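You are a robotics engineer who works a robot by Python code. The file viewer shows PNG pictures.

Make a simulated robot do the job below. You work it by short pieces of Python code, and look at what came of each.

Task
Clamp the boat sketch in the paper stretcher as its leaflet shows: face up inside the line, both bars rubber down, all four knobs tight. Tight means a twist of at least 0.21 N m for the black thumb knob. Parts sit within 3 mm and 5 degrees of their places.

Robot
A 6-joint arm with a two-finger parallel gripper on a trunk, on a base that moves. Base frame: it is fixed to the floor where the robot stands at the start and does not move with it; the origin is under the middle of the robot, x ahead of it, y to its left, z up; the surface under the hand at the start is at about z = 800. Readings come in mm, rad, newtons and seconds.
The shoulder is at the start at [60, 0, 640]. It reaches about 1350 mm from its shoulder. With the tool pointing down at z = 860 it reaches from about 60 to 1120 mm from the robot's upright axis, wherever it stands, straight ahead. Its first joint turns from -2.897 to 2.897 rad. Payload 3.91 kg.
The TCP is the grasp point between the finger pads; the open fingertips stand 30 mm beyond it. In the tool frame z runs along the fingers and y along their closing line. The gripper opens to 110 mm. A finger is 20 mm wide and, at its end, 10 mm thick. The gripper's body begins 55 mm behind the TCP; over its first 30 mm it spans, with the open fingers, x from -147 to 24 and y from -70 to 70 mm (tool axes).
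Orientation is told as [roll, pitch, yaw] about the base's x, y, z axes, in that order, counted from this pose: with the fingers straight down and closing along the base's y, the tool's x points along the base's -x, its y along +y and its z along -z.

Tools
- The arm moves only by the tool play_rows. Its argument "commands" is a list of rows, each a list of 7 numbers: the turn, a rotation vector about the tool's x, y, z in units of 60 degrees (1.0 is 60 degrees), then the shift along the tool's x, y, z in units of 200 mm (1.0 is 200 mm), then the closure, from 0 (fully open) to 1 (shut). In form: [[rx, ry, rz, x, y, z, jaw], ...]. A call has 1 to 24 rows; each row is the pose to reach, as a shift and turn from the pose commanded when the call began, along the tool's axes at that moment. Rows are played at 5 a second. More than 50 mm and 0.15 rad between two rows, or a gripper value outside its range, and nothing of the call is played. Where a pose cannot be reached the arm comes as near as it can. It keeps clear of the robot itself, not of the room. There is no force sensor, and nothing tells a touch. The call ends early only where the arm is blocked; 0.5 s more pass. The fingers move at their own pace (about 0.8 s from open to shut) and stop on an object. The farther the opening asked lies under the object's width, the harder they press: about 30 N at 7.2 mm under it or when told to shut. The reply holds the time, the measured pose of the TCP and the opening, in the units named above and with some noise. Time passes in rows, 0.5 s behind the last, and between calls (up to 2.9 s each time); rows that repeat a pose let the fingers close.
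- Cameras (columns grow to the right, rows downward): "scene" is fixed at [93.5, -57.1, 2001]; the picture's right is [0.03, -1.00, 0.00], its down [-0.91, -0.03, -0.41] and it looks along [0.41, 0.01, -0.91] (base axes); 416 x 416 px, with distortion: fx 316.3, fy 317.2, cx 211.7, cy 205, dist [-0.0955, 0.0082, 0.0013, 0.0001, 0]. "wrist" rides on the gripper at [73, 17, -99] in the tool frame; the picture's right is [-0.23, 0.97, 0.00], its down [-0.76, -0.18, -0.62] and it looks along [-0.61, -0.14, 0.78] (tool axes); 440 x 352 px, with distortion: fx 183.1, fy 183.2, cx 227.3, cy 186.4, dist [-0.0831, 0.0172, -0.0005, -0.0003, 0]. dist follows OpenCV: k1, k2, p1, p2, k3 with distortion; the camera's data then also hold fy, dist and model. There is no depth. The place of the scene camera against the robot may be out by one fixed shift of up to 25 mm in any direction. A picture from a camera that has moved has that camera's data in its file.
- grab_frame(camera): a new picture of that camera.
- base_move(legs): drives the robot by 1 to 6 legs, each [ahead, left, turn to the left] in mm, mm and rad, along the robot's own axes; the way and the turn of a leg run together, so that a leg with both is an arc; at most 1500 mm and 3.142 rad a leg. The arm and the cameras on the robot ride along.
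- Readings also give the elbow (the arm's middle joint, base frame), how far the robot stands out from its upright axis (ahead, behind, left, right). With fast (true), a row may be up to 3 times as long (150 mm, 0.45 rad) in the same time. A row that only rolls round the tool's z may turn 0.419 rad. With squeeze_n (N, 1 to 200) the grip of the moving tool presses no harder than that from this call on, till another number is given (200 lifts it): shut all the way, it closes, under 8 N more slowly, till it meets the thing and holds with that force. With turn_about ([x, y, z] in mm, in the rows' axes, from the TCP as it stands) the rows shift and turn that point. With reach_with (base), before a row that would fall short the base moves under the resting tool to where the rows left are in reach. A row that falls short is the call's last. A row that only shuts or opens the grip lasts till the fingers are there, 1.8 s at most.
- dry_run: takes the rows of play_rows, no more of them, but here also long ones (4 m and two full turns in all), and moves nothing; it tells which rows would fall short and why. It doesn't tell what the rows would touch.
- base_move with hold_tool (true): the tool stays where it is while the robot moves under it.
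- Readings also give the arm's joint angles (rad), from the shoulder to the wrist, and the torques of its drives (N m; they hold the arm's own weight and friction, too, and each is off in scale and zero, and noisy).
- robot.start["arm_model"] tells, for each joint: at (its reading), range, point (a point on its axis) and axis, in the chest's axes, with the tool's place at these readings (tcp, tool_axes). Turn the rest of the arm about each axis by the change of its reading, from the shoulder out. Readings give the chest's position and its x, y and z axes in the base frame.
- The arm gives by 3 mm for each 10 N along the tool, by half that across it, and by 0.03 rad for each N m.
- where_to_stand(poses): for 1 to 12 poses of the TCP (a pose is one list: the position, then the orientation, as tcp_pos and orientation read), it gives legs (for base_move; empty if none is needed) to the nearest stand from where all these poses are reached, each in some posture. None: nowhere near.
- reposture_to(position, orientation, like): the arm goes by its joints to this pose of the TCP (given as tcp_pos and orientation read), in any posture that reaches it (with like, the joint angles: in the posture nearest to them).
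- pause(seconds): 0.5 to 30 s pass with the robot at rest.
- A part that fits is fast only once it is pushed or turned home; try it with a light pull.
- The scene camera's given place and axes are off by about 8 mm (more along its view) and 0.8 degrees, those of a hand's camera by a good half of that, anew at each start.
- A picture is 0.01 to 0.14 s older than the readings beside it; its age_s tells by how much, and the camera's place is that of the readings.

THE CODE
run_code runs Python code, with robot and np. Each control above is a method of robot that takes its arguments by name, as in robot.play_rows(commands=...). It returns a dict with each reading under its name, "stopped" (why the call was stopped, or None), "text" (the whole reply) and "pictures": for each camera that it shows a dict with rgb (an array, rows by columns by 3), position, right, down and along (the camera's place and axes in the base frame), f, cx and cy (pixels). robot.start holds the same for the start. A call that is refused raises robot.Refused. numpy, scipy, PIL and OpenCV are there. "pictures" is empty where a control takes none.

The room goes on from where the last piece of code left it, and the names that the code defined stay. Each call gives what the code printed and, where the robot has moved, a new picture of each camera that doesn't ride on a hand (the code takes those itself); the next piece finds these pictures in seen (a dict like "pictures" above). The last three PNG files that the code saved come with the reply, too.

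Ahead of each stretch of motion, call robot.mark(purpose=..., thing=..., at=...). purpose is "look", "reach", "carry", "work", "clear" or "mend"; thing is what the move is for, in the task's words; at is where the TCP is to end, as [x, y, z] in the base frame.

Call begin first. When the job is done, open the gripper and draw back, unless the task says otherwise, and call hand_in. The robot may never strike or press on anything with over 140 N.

Request:
begin()

```text
The code runs in /workdir/runs/start0.
t: 0.0
tcp_pos: [472.9, -360.2, 1064.3]
orientation: [0.002, 0.001, -0.001]
opening: 110.0
joint angles: [0.721, -0.084, 0.0, 1.669, 0.0, 1.555, -0.721]
joint torques: [0.41, -19.86, -0.81, -20.36, 0.13, -0.2, -0.24]
elbow: [57.9, 1.4, 1234.1]
robot x, y, heading: [-2.9, 2.7, -0.005]
stands out: [620.0, 305.0, 305.0, 431.0]
chest position: [61.1, -0.9, 639.1]
chest axes: [[1.0, 0.0, -0.0022], [0.0, 1.0, 0.0011], [0.0022, -0.0011, 1.0]]
at 0 s; pictures: scene
```

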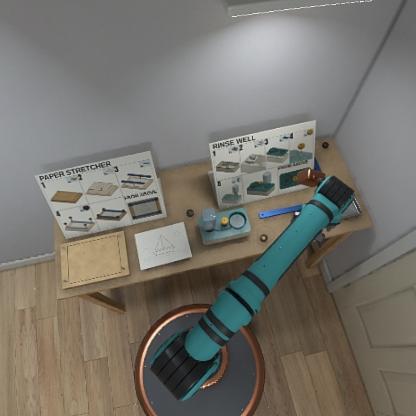

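```python
import cv2, json
from PIL import Image
print({k:(v if k not in('pictures','text') else None) for k,v in robot.start.items()})
r=robot.grab_frame(camera='scene'); s=r['pictures']['scene']
print({k:v for k,v in s.items() if k!='rgb'})
def save(im,name,sc=1):
    Image.fromarray(im).resize((int(im.shape[1]*sc),int(im.shape[0]*sc)),Image.BICUBIC).save(name)
ims=[robot.grab_frame(camera='scene')['pictures']['scene']['rgb'].astype(float) for i in range(8)]
sm=np.mean(ims,0).clip(0,255).astype(np.uint8)
save(sm[100:320,20:400],'s.png',4)
r=robot.grab_frame(camera='wrist'); w=r['pictures']['wrist']
print({k:v for k,v in w.items() if k!='rgb'})
save(w['rgb'],'w.png',3)
save(sm[140:300,25:205],'s2.png',7)
```

```text
{'stopped': None, 'text': None, 't': 0.0, 'tcp_pos': [472.9, -360.2, 1064.3], 'orientation': [0.002, 0.001, -0.001], 'opening': 110.0, 'joint angles': [0.721, -0.084, 0.0, 1.669, 0.0, 1.555, -0.721], 'joint torques': [0.41, -19.86, -0.81, -20.36, 0.13, -0.2, -0.24], 'elbow': [57.9, 1.4, 1234.1], 'robot x, y, heading': [-2.9, 2.7, -0.005], 'stands out': [620.0, 305.0, 305.0, 431.0], 'chest position': [61.1, -0.9, 639.1], 'chest axes': [[1.0, 0.0, -0.0022], [0.0, 1.0, 0.0011], [0.0022, -0.0011, 1.0]], 'pictures': None, 'arm_model': {'at': [0.72117, -0.08308, 0.0, 1.66923, 0.00087, 1.55439, -0.721], 'range': [[-2.86234, 2.86234], [-1.46608, 2.05949], [0.0, 0.0], [0.03491, 2.56563], [-2.86234, 2.86234], [-2.00713, 2.00713], [-3.00197, 3.00197]], 'point': [[-1.1, 0.5, -149.3], [-1.4, 0.7, 0.7], [-12.9, 10.6, 177.8], [-5.0, 3.4, 595.2], [126.9, -112.6, 639.2], [406.3, -358.3, 634.4], [406.6, -358.4, 564.4]], 'axis': [[0.0022, -0.0011, -1.0], [0.6603, 0.751, 0.0006], [0.0, 0.0, 0.0], [0.6603, 0.751, 0.0006], [0.751, -0.6602, -0.013], [0.6603, 0.751, 0.0014], [0.0036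, -0.0012, -1.0]], 'slides': [False, False, False, False, False, False, False], 'tcp': [407.1, -358.6, 429.4], 'tool_axes': [[-1.0, 0.0002, -0.0036], [0.0002, 1.0, -0.0012], [0.0036, -0.0012, -1.0]]}}
{'position': array([  93.5,  -57.1, 2001. ]), 'right': array([ 0.0334, -0.9994,  0.    ]), 'down': array([-0.9116, -0.0304, -0.41  ]), 'along': array([ 0.4098,  0.0137, -0.9121]), 'f': 316.3, 'cx': 211.7, 'cy': 205.0, 'fy': 317.2, 'dist': array([-0.0955,  0.0082,  0.0013,  0.0001,  0.    ]), 'model': 'radial', 'age_s': 0.088}
{'position': array([ 399.2, -342.5, 1165.2]), 'right': array([2.280e-01, 9.737e-01, 4.000e-04]), 'down': array([ 0.7624, -0.1789,  0.622 ]), 'along': array([ 0.6056, -0.1416, -0.783 ]), 'f': 183.1, 'cx': 227.3, 'cy': 186.4, 'fy': 183.2, 'dist': array([-0.0831,  0.0172, -0.0005, -0.0003,  0.    ]), 'model': 'radial', 'age_s': 0.103}
at 0 s; pictures: s.png, w.png, s2.png
```

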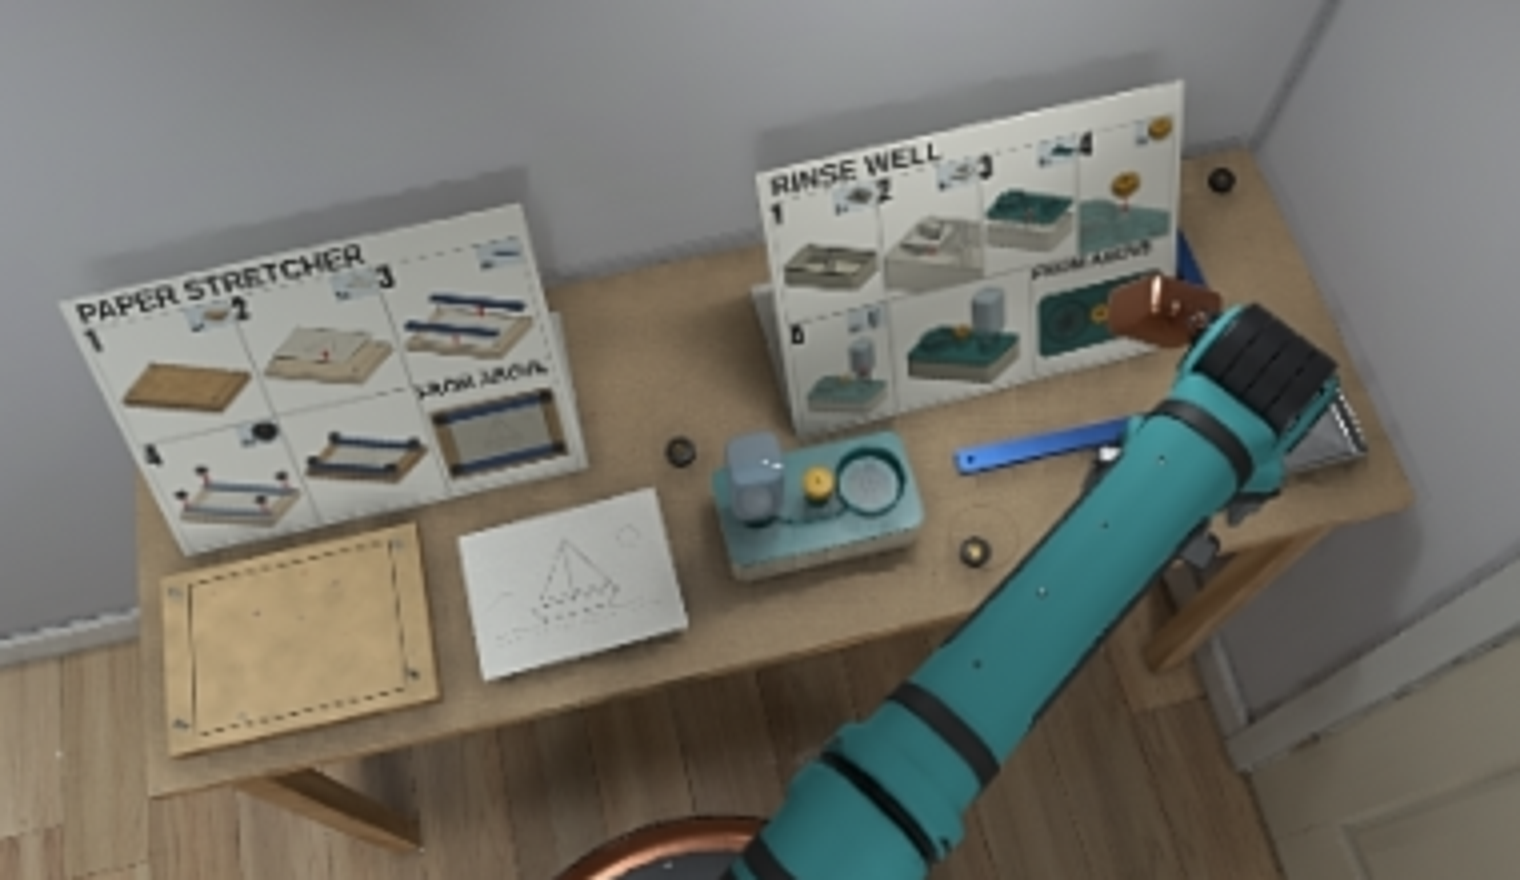

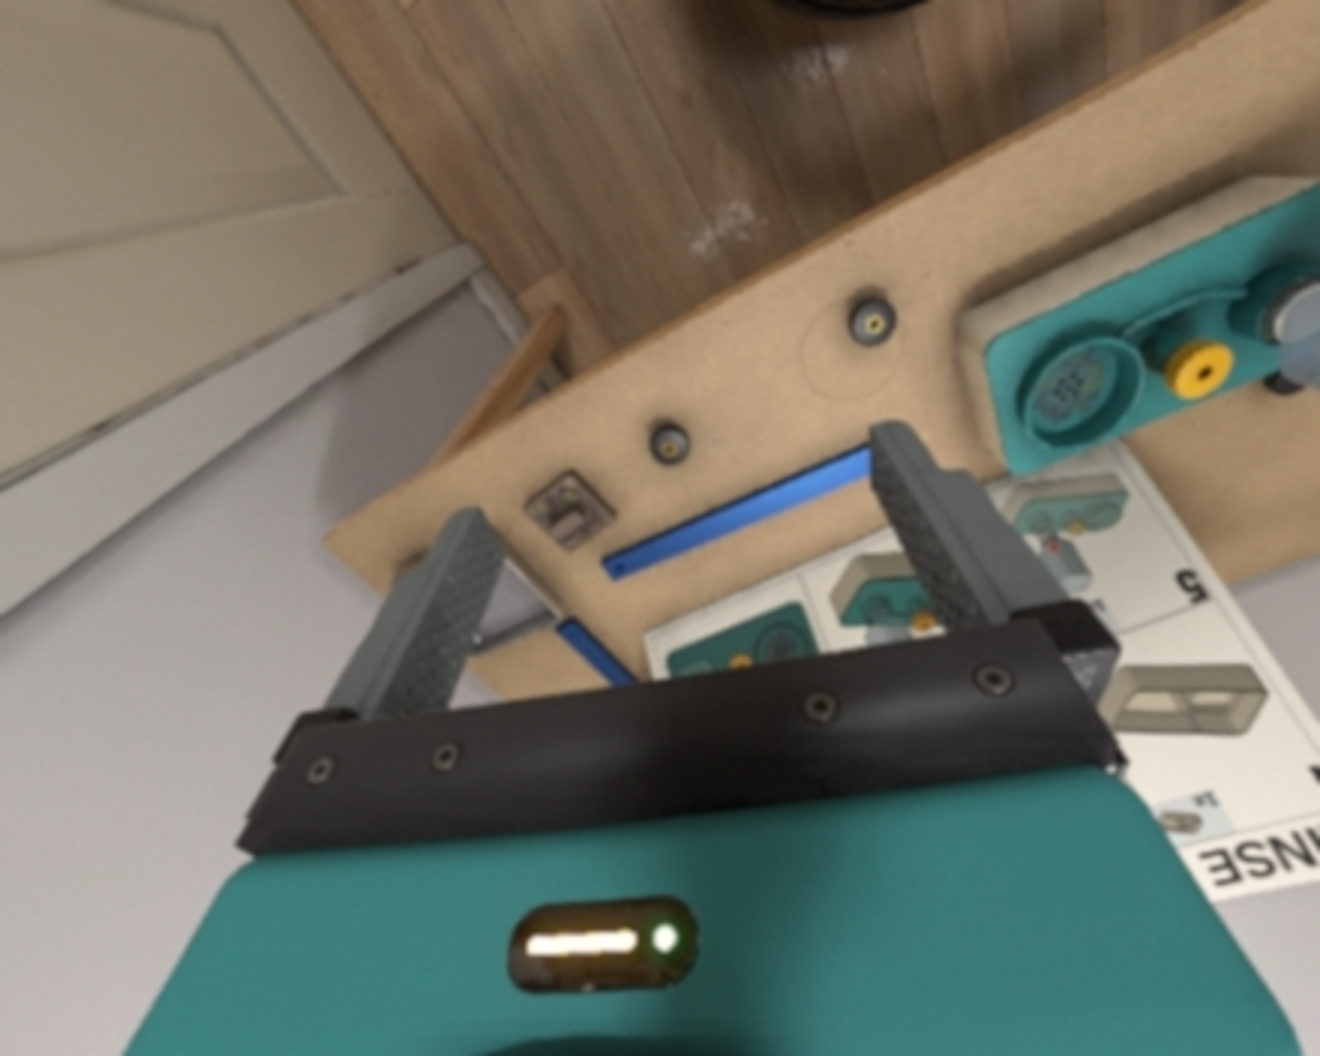

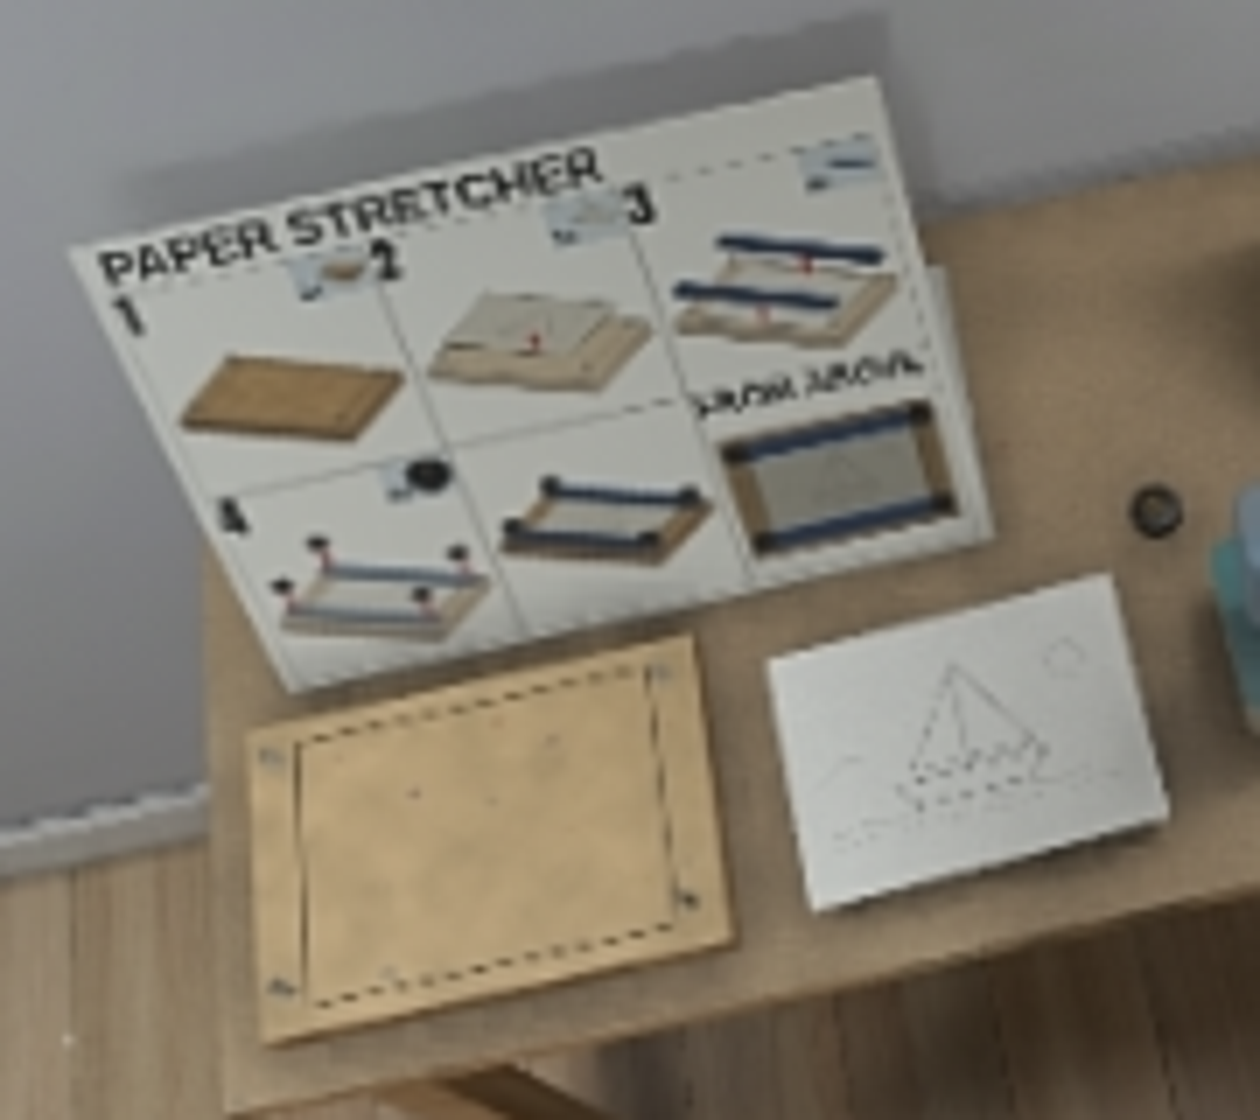

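```python
from scipy.spatial.transform import Rotation as Rot
def Kof(p): return np.array([[p['f'],0,p['cx']],[0,p['fy'],p['cy']],[0,0,1.]])
def Rof(p):
    M=np.array([p['right'],p['down'],p['along']]).T
    u,_,vt=np.linalg.svd(M); return u@vt
def ray(p,uv):
    n=cv2.undistortPointsIter(np.array(uv,float).reshape(-1,1,2),Kof(p),np.array(p['dist']),None,None,(cv2.TERM_CRITERIA_COUNT|cv2.TERM_CRITERIA_EPS,50,1e-9)).reshape(-1,2)
    d=np.c_[n,np.ones(len(n))]@Rof(p).T
    return d
def unp(p,uv,z):
    d=ray(p,uv); o=np.array(p['position']); t=(z-o[2])/d[:,2]
    return o+d*t[:,None]
def proj(p,P):
    P=np.array(P,float).reshape(-1,3); c=(P-np.array(p['position']))@Rof(p)
    uv,_=cv2.projectPoints(c,np.zeros(3),np.zeros(3),Kof(p),np.array(p['dist']))
    return uv.reshape(-1,2)
def grab(cam,n=6):
    ps=[robot.grab_frame(camera=cam)['pictures'][cam] for i in range(n)]
    p=dict(ps[-1]); p['rgb']=np.mean([q['rgb'].astype(float) for q in ps],0).round().clip(0,255).astype(np.uint8)
    for k in('position','right','down','along'): p[k]=np.mean([q[k] for q in ps],0)
    return p
def ortho(p,x0,x1,y0,y1,z,res=1.0):
    # image: up=+x, left=+y
    xs=np.arange(x1,x0,-res); ys=np.arange(y1,y0,-res)
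    X,Y=np.meshgrid(xs,ys,indexing='ij')
    uv=proj(p,np.c_[X.ravel(),Y.ravel(),np.full(X.size,z)]).astype(np.float32)
    return cv2.remap(p['rgb'],uv[:,0].reshape(X.shape),uv[:,1].reshape(X.shape),cv2.INTER_CUBIC)
def grid(im,x1,y1,res,step=50):
    im=np.ascontiguousarray(im); h,w=im.shape[:2]
    for x in np.arange(np.floor(x1/step)*step,x1-h*res,-step):
        r=int(round((x1-x)/res)); cv2.line(im,(0,r),(12,r),(255,0,0),1); cv2.putText(im,'%d'%x,(14,r+4),0,0.4,(255,0,0),1)
    for y in np.arange(np.floor(y1/step)*step,y1-w*res,-step):
        c=int(round((y1-y)/res)); cv2.line(im,(c,0),(c,12),(255,0,0),1); cv2.putText(im,'%d'%y,(c-12,24),0,0.4,(255,0,0),1)
    return im
np.set_printoptions(precision=2,suppress=True,linewidth=150)
S0=grab('scene',16); W0=grab('wrist',10)
save(grid(ortho(S0,200,950,-800,700,800,1),950,700,1),'o.png')
save(grid(ortho(W0,200,950,-800,700,800,1),950,700,1),'ow.png')
save(S0['rgb'][125:260,230:390],'s3.png',8)
```

```text
at 0 s; pictures: o.png, ow.png, s3.png
```

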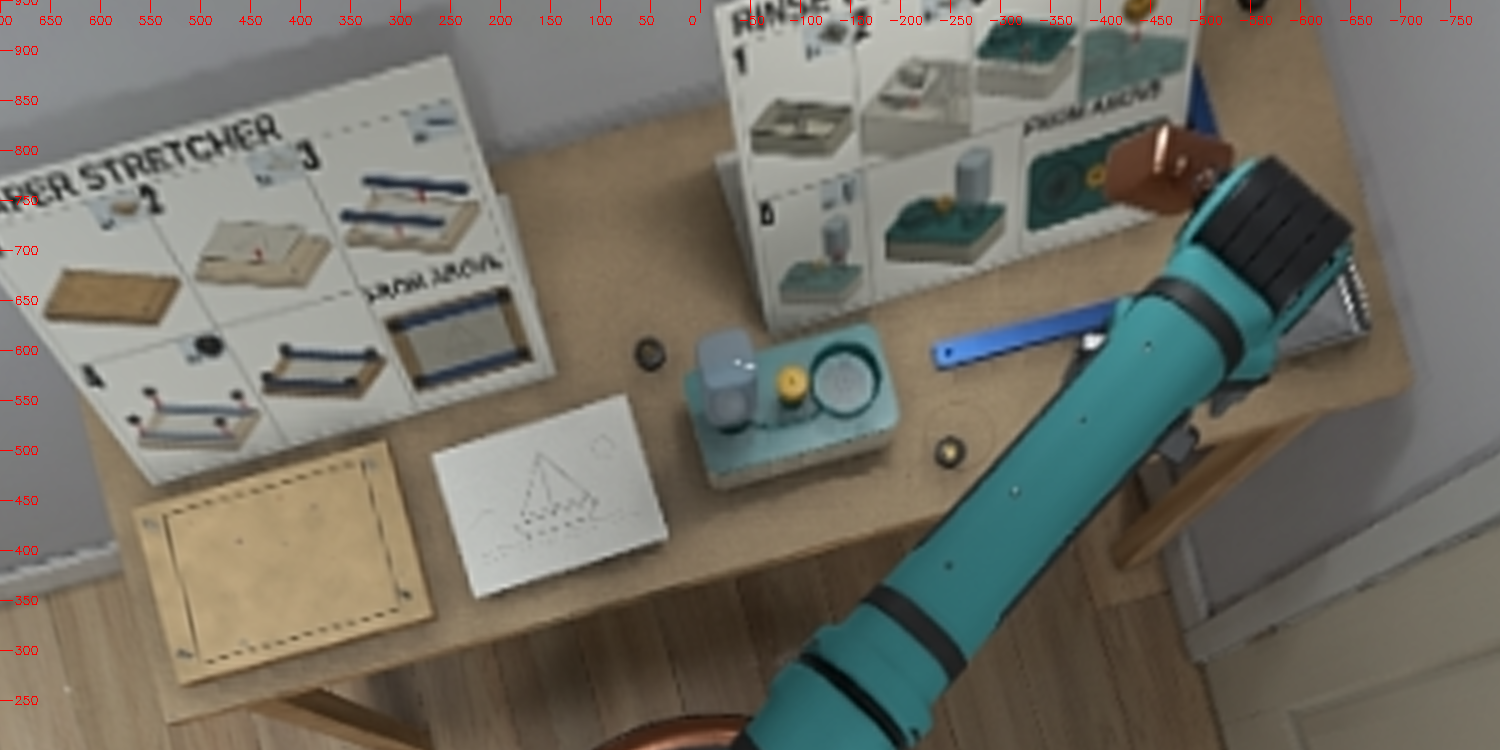

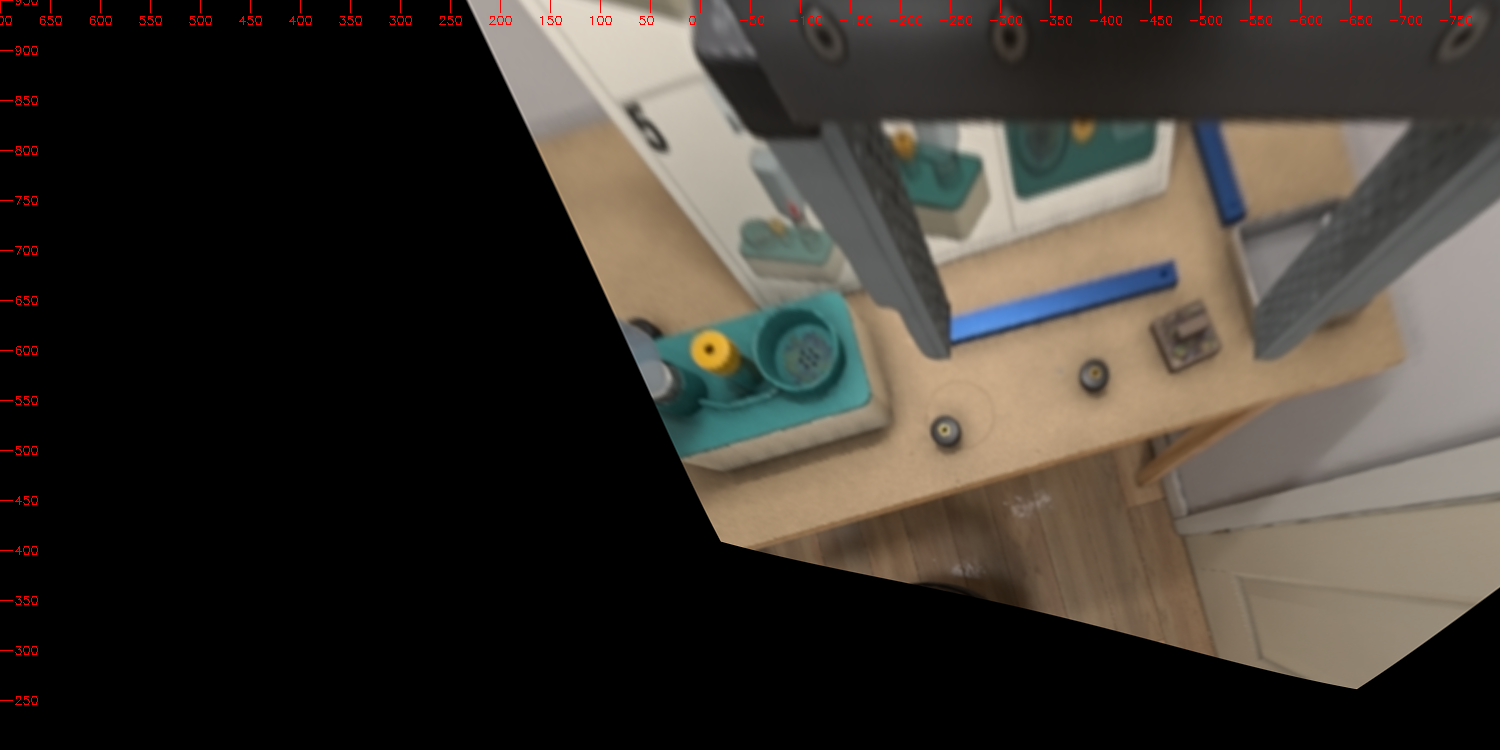

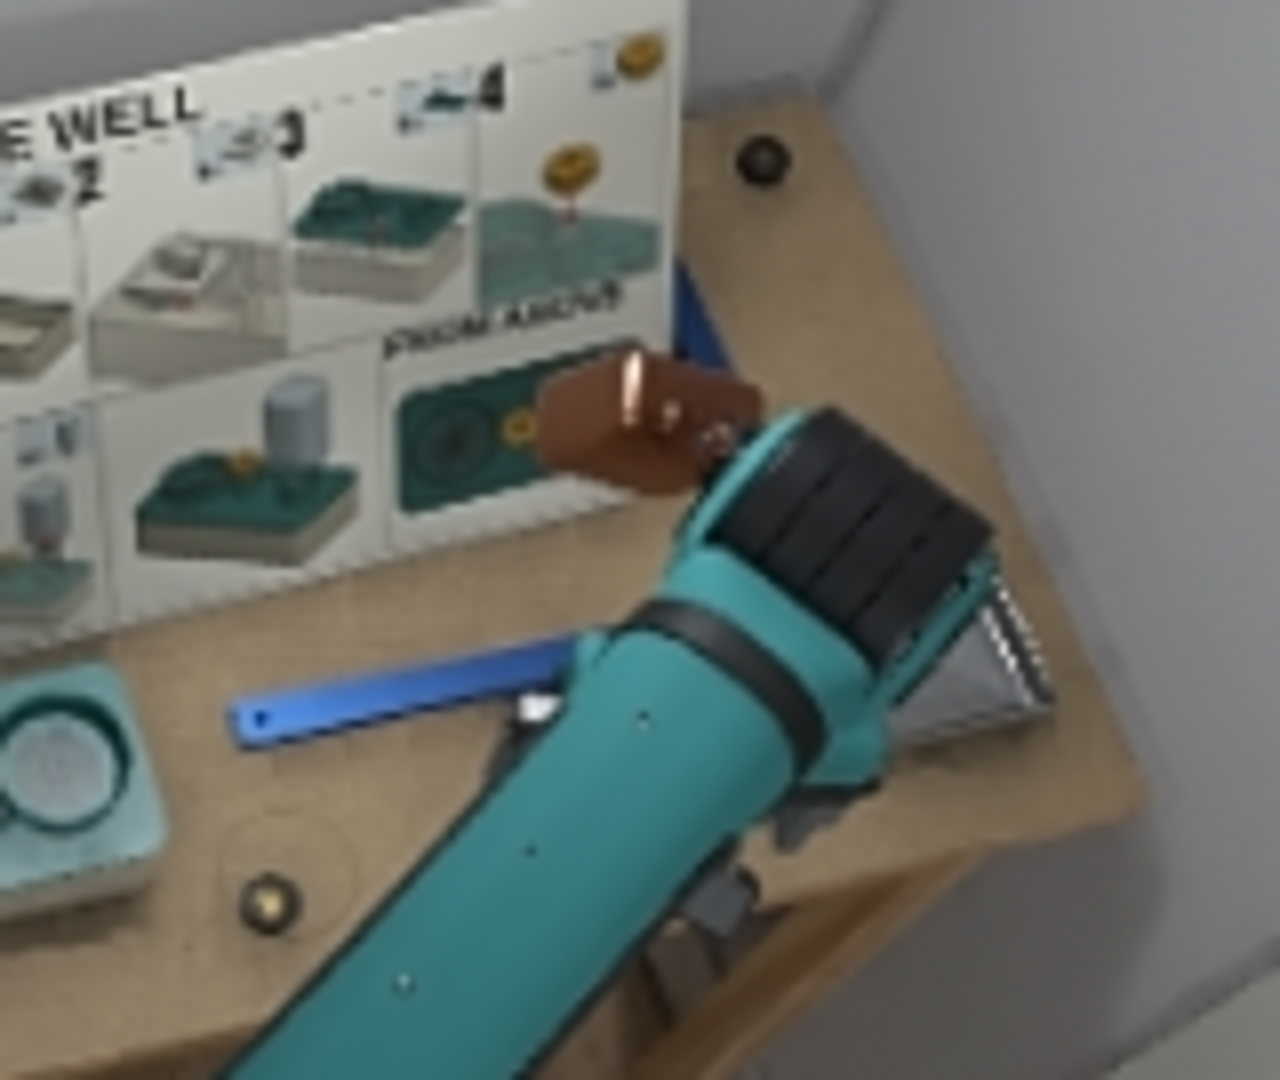

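```python
c=S0['rgb'][210:282,125:202].astype(float)
save(((c-40)*1.4).clip(0,255).astype(np.uint8),'a.png',14)
save(W0['rgb'][80:200,165:320],'b.png',8)
def q(u,v): return ((u+.5)/4-.5+20,(v+.5)/4-.5+100)
for nm,bl,br,tl,tr in [('ps',(186,556),(587,468),(60,301),(521,204)),('rw',(797,433),(1180,347),(756,172),(1184,80))]:
    B=unp(S0,[q(*bl),q(*br)],800); wd=np.linalg.norm(B[0]-B[1])
    for z in range(900,1200,2):
        T=unp(S0,[q(*tl),q(*tr)],z)
        if np.linalg.norm(T[0]-T[1])<wd: break
    print(nm,B,wd,T)
print(robot.start['text'])
```

```text
ps [[464.7  546.41 800.  ]
 [574.79 145.1  800.  ]] 416.1357405320829 [[ 612.07  585.16 1060.  ]
 [ 720.62  184.16 1060.  ]]
rw [[ 621.05  -69.23  800.  ]
 [ 736.13 -480.85  800.  ]] 427.4025727793993 [[ 773.74  -23.09 1042.  ]
 [ 898.38 -431.81 1042.  ]]
t: 0.0
tcp_pos: [472.9, -360.2, 1064.3]
orientation: [0.002, 0.001, -0.001]
opening: 110.0
joint angles: [0.721, -0.084, 0.0, 1.669, 0.0, 1.555, -0.721]
joint torques: [0.41, -19.86, -0.81, -20.36, 0.13, -0.2, -0.24]
elbow: [57.9, 1.4, 1234.1]
robot x, y, heading: [-2.9, 2.7, -0.005]
stands out: [620.0, 305.0, 305.0, 431.0]
chest position: [61.1, -0.9, 639.1]
chest axes: [[1.0, 0.0, -0.0022], [0.0, 1.0, 0.0011], [0.0022, -0.0011, 1.0]]
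at 0 s; pictures: a.png, b.png
```

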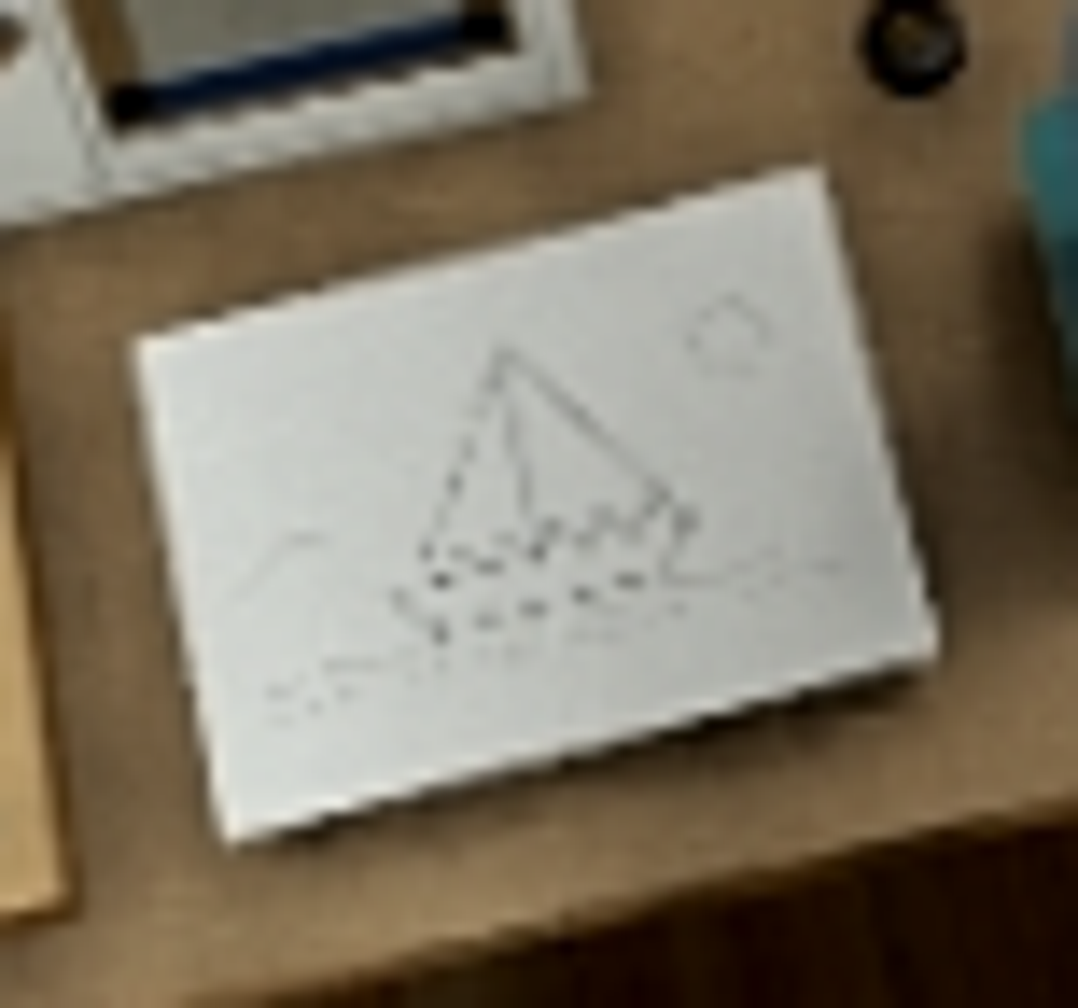

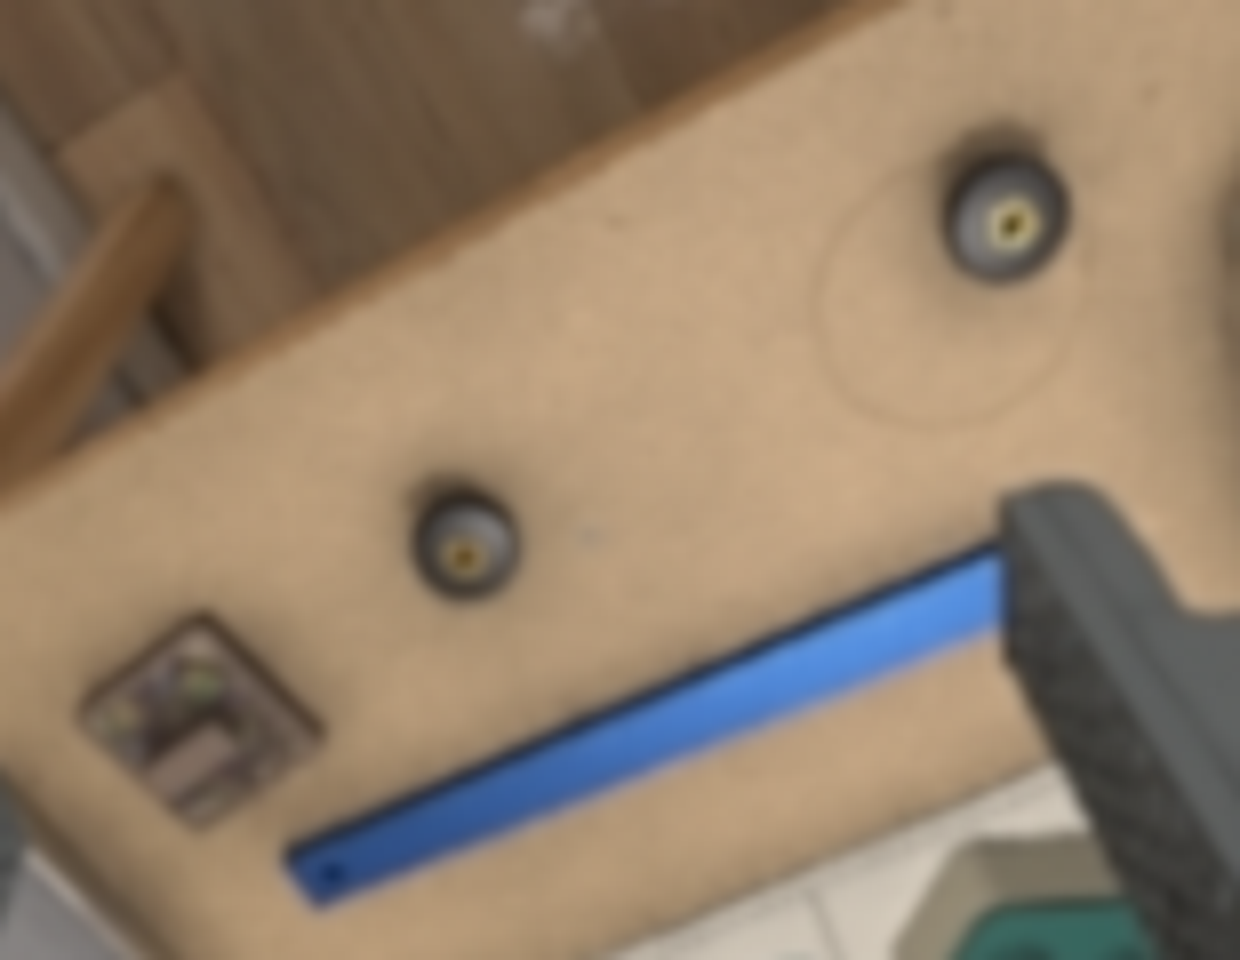

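```python
r=robot.grab_frame(camera='wrist'); print(r['text']); print(r.keys())
R0=np.diag([-1.,1,-1])
def o2R(o): return Rot.from_euler('xyz',o).as_matrix()@R0
def R2o(R): return Rot.from_matrix(R@R0).as_euler('xyz')
L=[robot.grab_frame(camera='wrist') for i in range(20)]
if 'tcp_pos' in L[0]:
    A=np.array([l['tcp_pos']+l['orientation'] for l in L]); print(A.mean(0),A.std(0)*np.array([1,1,1,1e3,1e3,1e3]))
A=np.array([np.r_[l['pictures']['wrist']['position'],l['pictures']['wrist']['along']*1000] for l in L]); print(A.mean(0),A.std(0))
print([l.get('t') for l in L])
```

```text
taken
dict_keys(['stopped', 'text', 'taken', 'pictures'])
[ 399.2 -342.5 1165.2  605.6 -141.6 -783. ] [0. 0. 0. 0. 0. 0.]
[None, None, None, None, None, None, None, None, None, None, None, None, None, None, None, None, None, None, None, None]
at 0 s; pictures: none, as the robot has not moved
```

```python
from scipy.spatial.transform import Slerp
D=np.pi/180
class St: pass
st=St(); st.p=np.array(robot.start['tcp_pos'],float); st.R=o2R([0,0,0]); st.jaw=0.0; st.last=robot.start
LOG=[]; PICS={'W0':W0}
W0['tcp']=np.array(robot.start['tcp_pos']); W0['Rt']=o2R(robot.start['orientation']); W0['q']=robot.start['joint angles']
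def Rz(a): return Rot.from_euler('z',a).as_matrix()
def Ry(a): return Rot.from_euler('y',a).as_matrix()
def Rx(a): return Rot.from_euler('x',a).as_matrix()
def down(yaw,fwd=0): return Rz(yaw*D)@Ry(-fwd*D)@R0
def J(op): return float(np.clip(1-op/110.,0,1))
def torows(poses):
    rows=[]
    for p,R,j in poses:
        rv=Rot.from_matrix(st.R.T@R).as_rotvec()/(np.pi/3); sh=st.R.T@(np.array(p)-st.p)/200
        rows.append([float(x) for x in np.r_[rv,sh,j]])
    return rows
def path(wps,v=42,w=0.13,ease=True,start=None,rnd=0):
    # wps: list of (p,R,jaw[,v]); evenly timed rows through the waypoints, corners rounded by rnd rows
    P=[start or (st.p,st.R,st.jaw)]+[(np.array(x[0],float),x[1],x[2]) for x in wps]
    T=[0]
    for a,b,x in zip(P[:-1],P[1:],wps):
        vv=x[3] if len(x)>3 else v
        T.append(T[-1]+max(np.linalg.norm(b[0]-a[0])/vv,Rot.from_matrix(a[1].T@b[1]).magnitude()/w,1e-3))
    T=np.array(T); sl=Slerp(T,Rot.from_matrix([x[1] for x in P]))
    if ease and T[-1]>2:
        n=int(np.ceil(T[-1]+1)); inc=np.ones(n); inc[0]=.55; inc[-1]=.45
    else:
        n=int(np.ceil(T[-1]-1e-6)); inc=np.ones(max(n,1))
    ts=np.minimum(np.cumsum(inc)/inc.sum()*T[-1],T[-1])
    PP=np.array([x[0] for x in P]); out=[]
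    for t in ts:
        h=min(rnd,t,T[-1]-t); tt=np.linspace(t-h,t+h,9)
        out.append((np.array([np.interp(tt,T,PP[:,k]).mean() for k in range(3)]),sl(t).as_matrix(),float(np.interp(t,T,[x[2] for x in P]))))
    return out
def show(r):
    e=np.array(r['tcp_pos'])-st.p; eo=Rot.from_matrix(o2R(r['orientation'])@st.R.T).as_rotvec()
    print('t',r['t'],'tcp',r['tcp_pos'],'o',r['orientation'],'open',r['opening'],'stop',r['stopped'],'| err',e,eo/D,'\n   q',r['joint angles'],'tq',r['joint torques'])
def play(poses,**kw):
    for i in range(0,len(poses),24):
        ch=poses[i:i+24]
        r=robot.play_rows(commands=torows(ch),**kw)
        st.p,st.R,st.jaw=np.array(ch[-1][0],float),ch[-1][1],ch[-1][2]; st.last=r
        LOG.append({k:v for k,v in r.items() if k!='pictures'}); LOG[-1]['cmd']=(st.p.copy(),st.R.copy(),st.jaw)
        show(r)
        if r['stopped']:
            print(r['text']); raise RuntimeError('stopped')
    return r
def dry(poses):
    r=robot.dry_run(commands=torows(poses)); print(r['text']); return r
def shot(name,n=8,sc=3):
    p=grab('wrist',n); r=st.last
    p['tcp']=np.array(r['tcp_pos']); p['Rt']=o2R(r['orientation']); p['q']=r['joint angles']; p['cmd']=(st.p.copy(),st.R.copy()); p['open']=r['opening']
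    PICS[name]=p
    if sc: save(p['rgb'],name+'.png',sc)
    return p
P1=path([((400,-60,1010),down(8,5),0)])
dry(P1+path([((315,230,950),down(15,15),0)],start=P1[-1]))
robot.mark(purpose='look',thing='boat sketch',at=[315,230,950])
r=play(P1); print(r['text']); print(r['pictures'].keys())
shot('W1');
```

```text
every row is in reach
t 3.1 tcp [398.7, -61.8, 1014.2] o [0.001, -0.087, 0.14] open 110.0 stop None | err [-1.3 -1.8  4.2] [0.05 0.02 0.03] 
   q [0.195, -0.461, 0.0, 2.065, 0.03, 1.454, -0.339] tq [1.36, 1.22, -0.71, -21.16, 0.21, -0.26, -0.32]
t: 3.1
tcp_pos: [398.7, -61.8, 1014.2]
orientation: [0.001, -0.087, 0.14]
opening: 110.0
joint angles: [0.195, -0.461, 0.0, 2.065, 0.03, 1.454, -0.339]
joint torques: [1.36, 1.22, -0.71, -21.16, 0.21, -0.26, -0.32]
elbow: [-155.0, 41.9, 1190.6]
joints allow a turn about the tool's z of: [3.316, -2.618]
robot x, y, heading: [-2.9, 2.7, -0.005]
stands out: [541.0, 305.0, 305.0, 305.0]
chest position: [59.4, -0.2, 640.5]
chest axes: [[1.0, 0.0, -0.0008], [0.0, 1.0, 0.0], [0.0008, 0.0, 1.0]]
dict_keys([])
at 3 s; pictures: scene, W1.png
```

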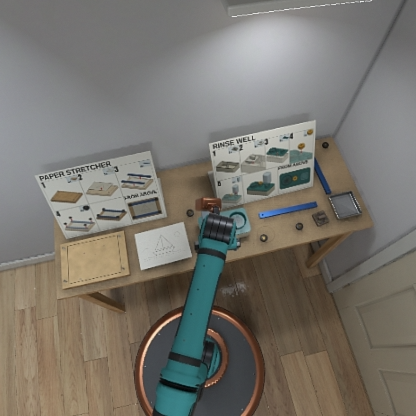

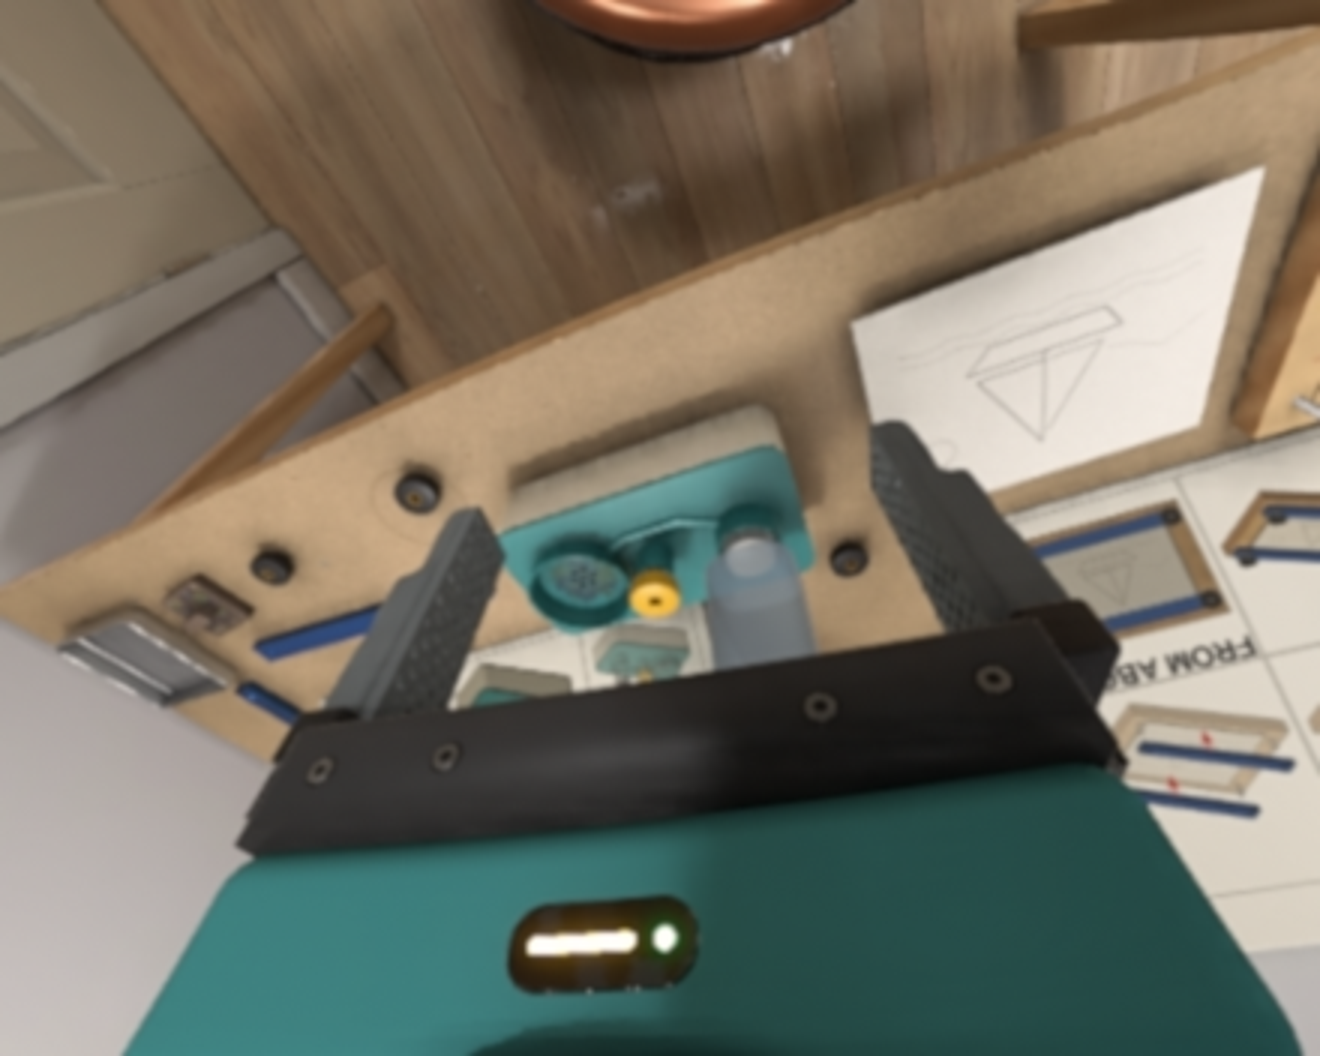

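```python
S1=grab('scene',16)
save(S1['rgb'][125:260,230:390],'s3.png',8)
r=play(path([((300,225,935),down(15,20),0)]))
p=shot('W2')
save(np.ascontiguousarray(p['rgb'][:260][::-1,::-1]),'W2r.png',4)
```

```text
t 5.5 tcp [297.3, 227.0, 937.9] o [0.001, -0.348, 0.261] open 110.0 stop None | err [-2.7  2.   2.9] [ 0.04  0.07 -0.03] 
   q [-0.894, -0.567, 0.0, 2.285, -0.225, 1.148, 0.695] tq [1.03, 5.98, -1.18, -21.5, -0.25, -0.69, -0.33]
at 6 s; pictures: scene, s3.png, W2.png, W2r.png
```

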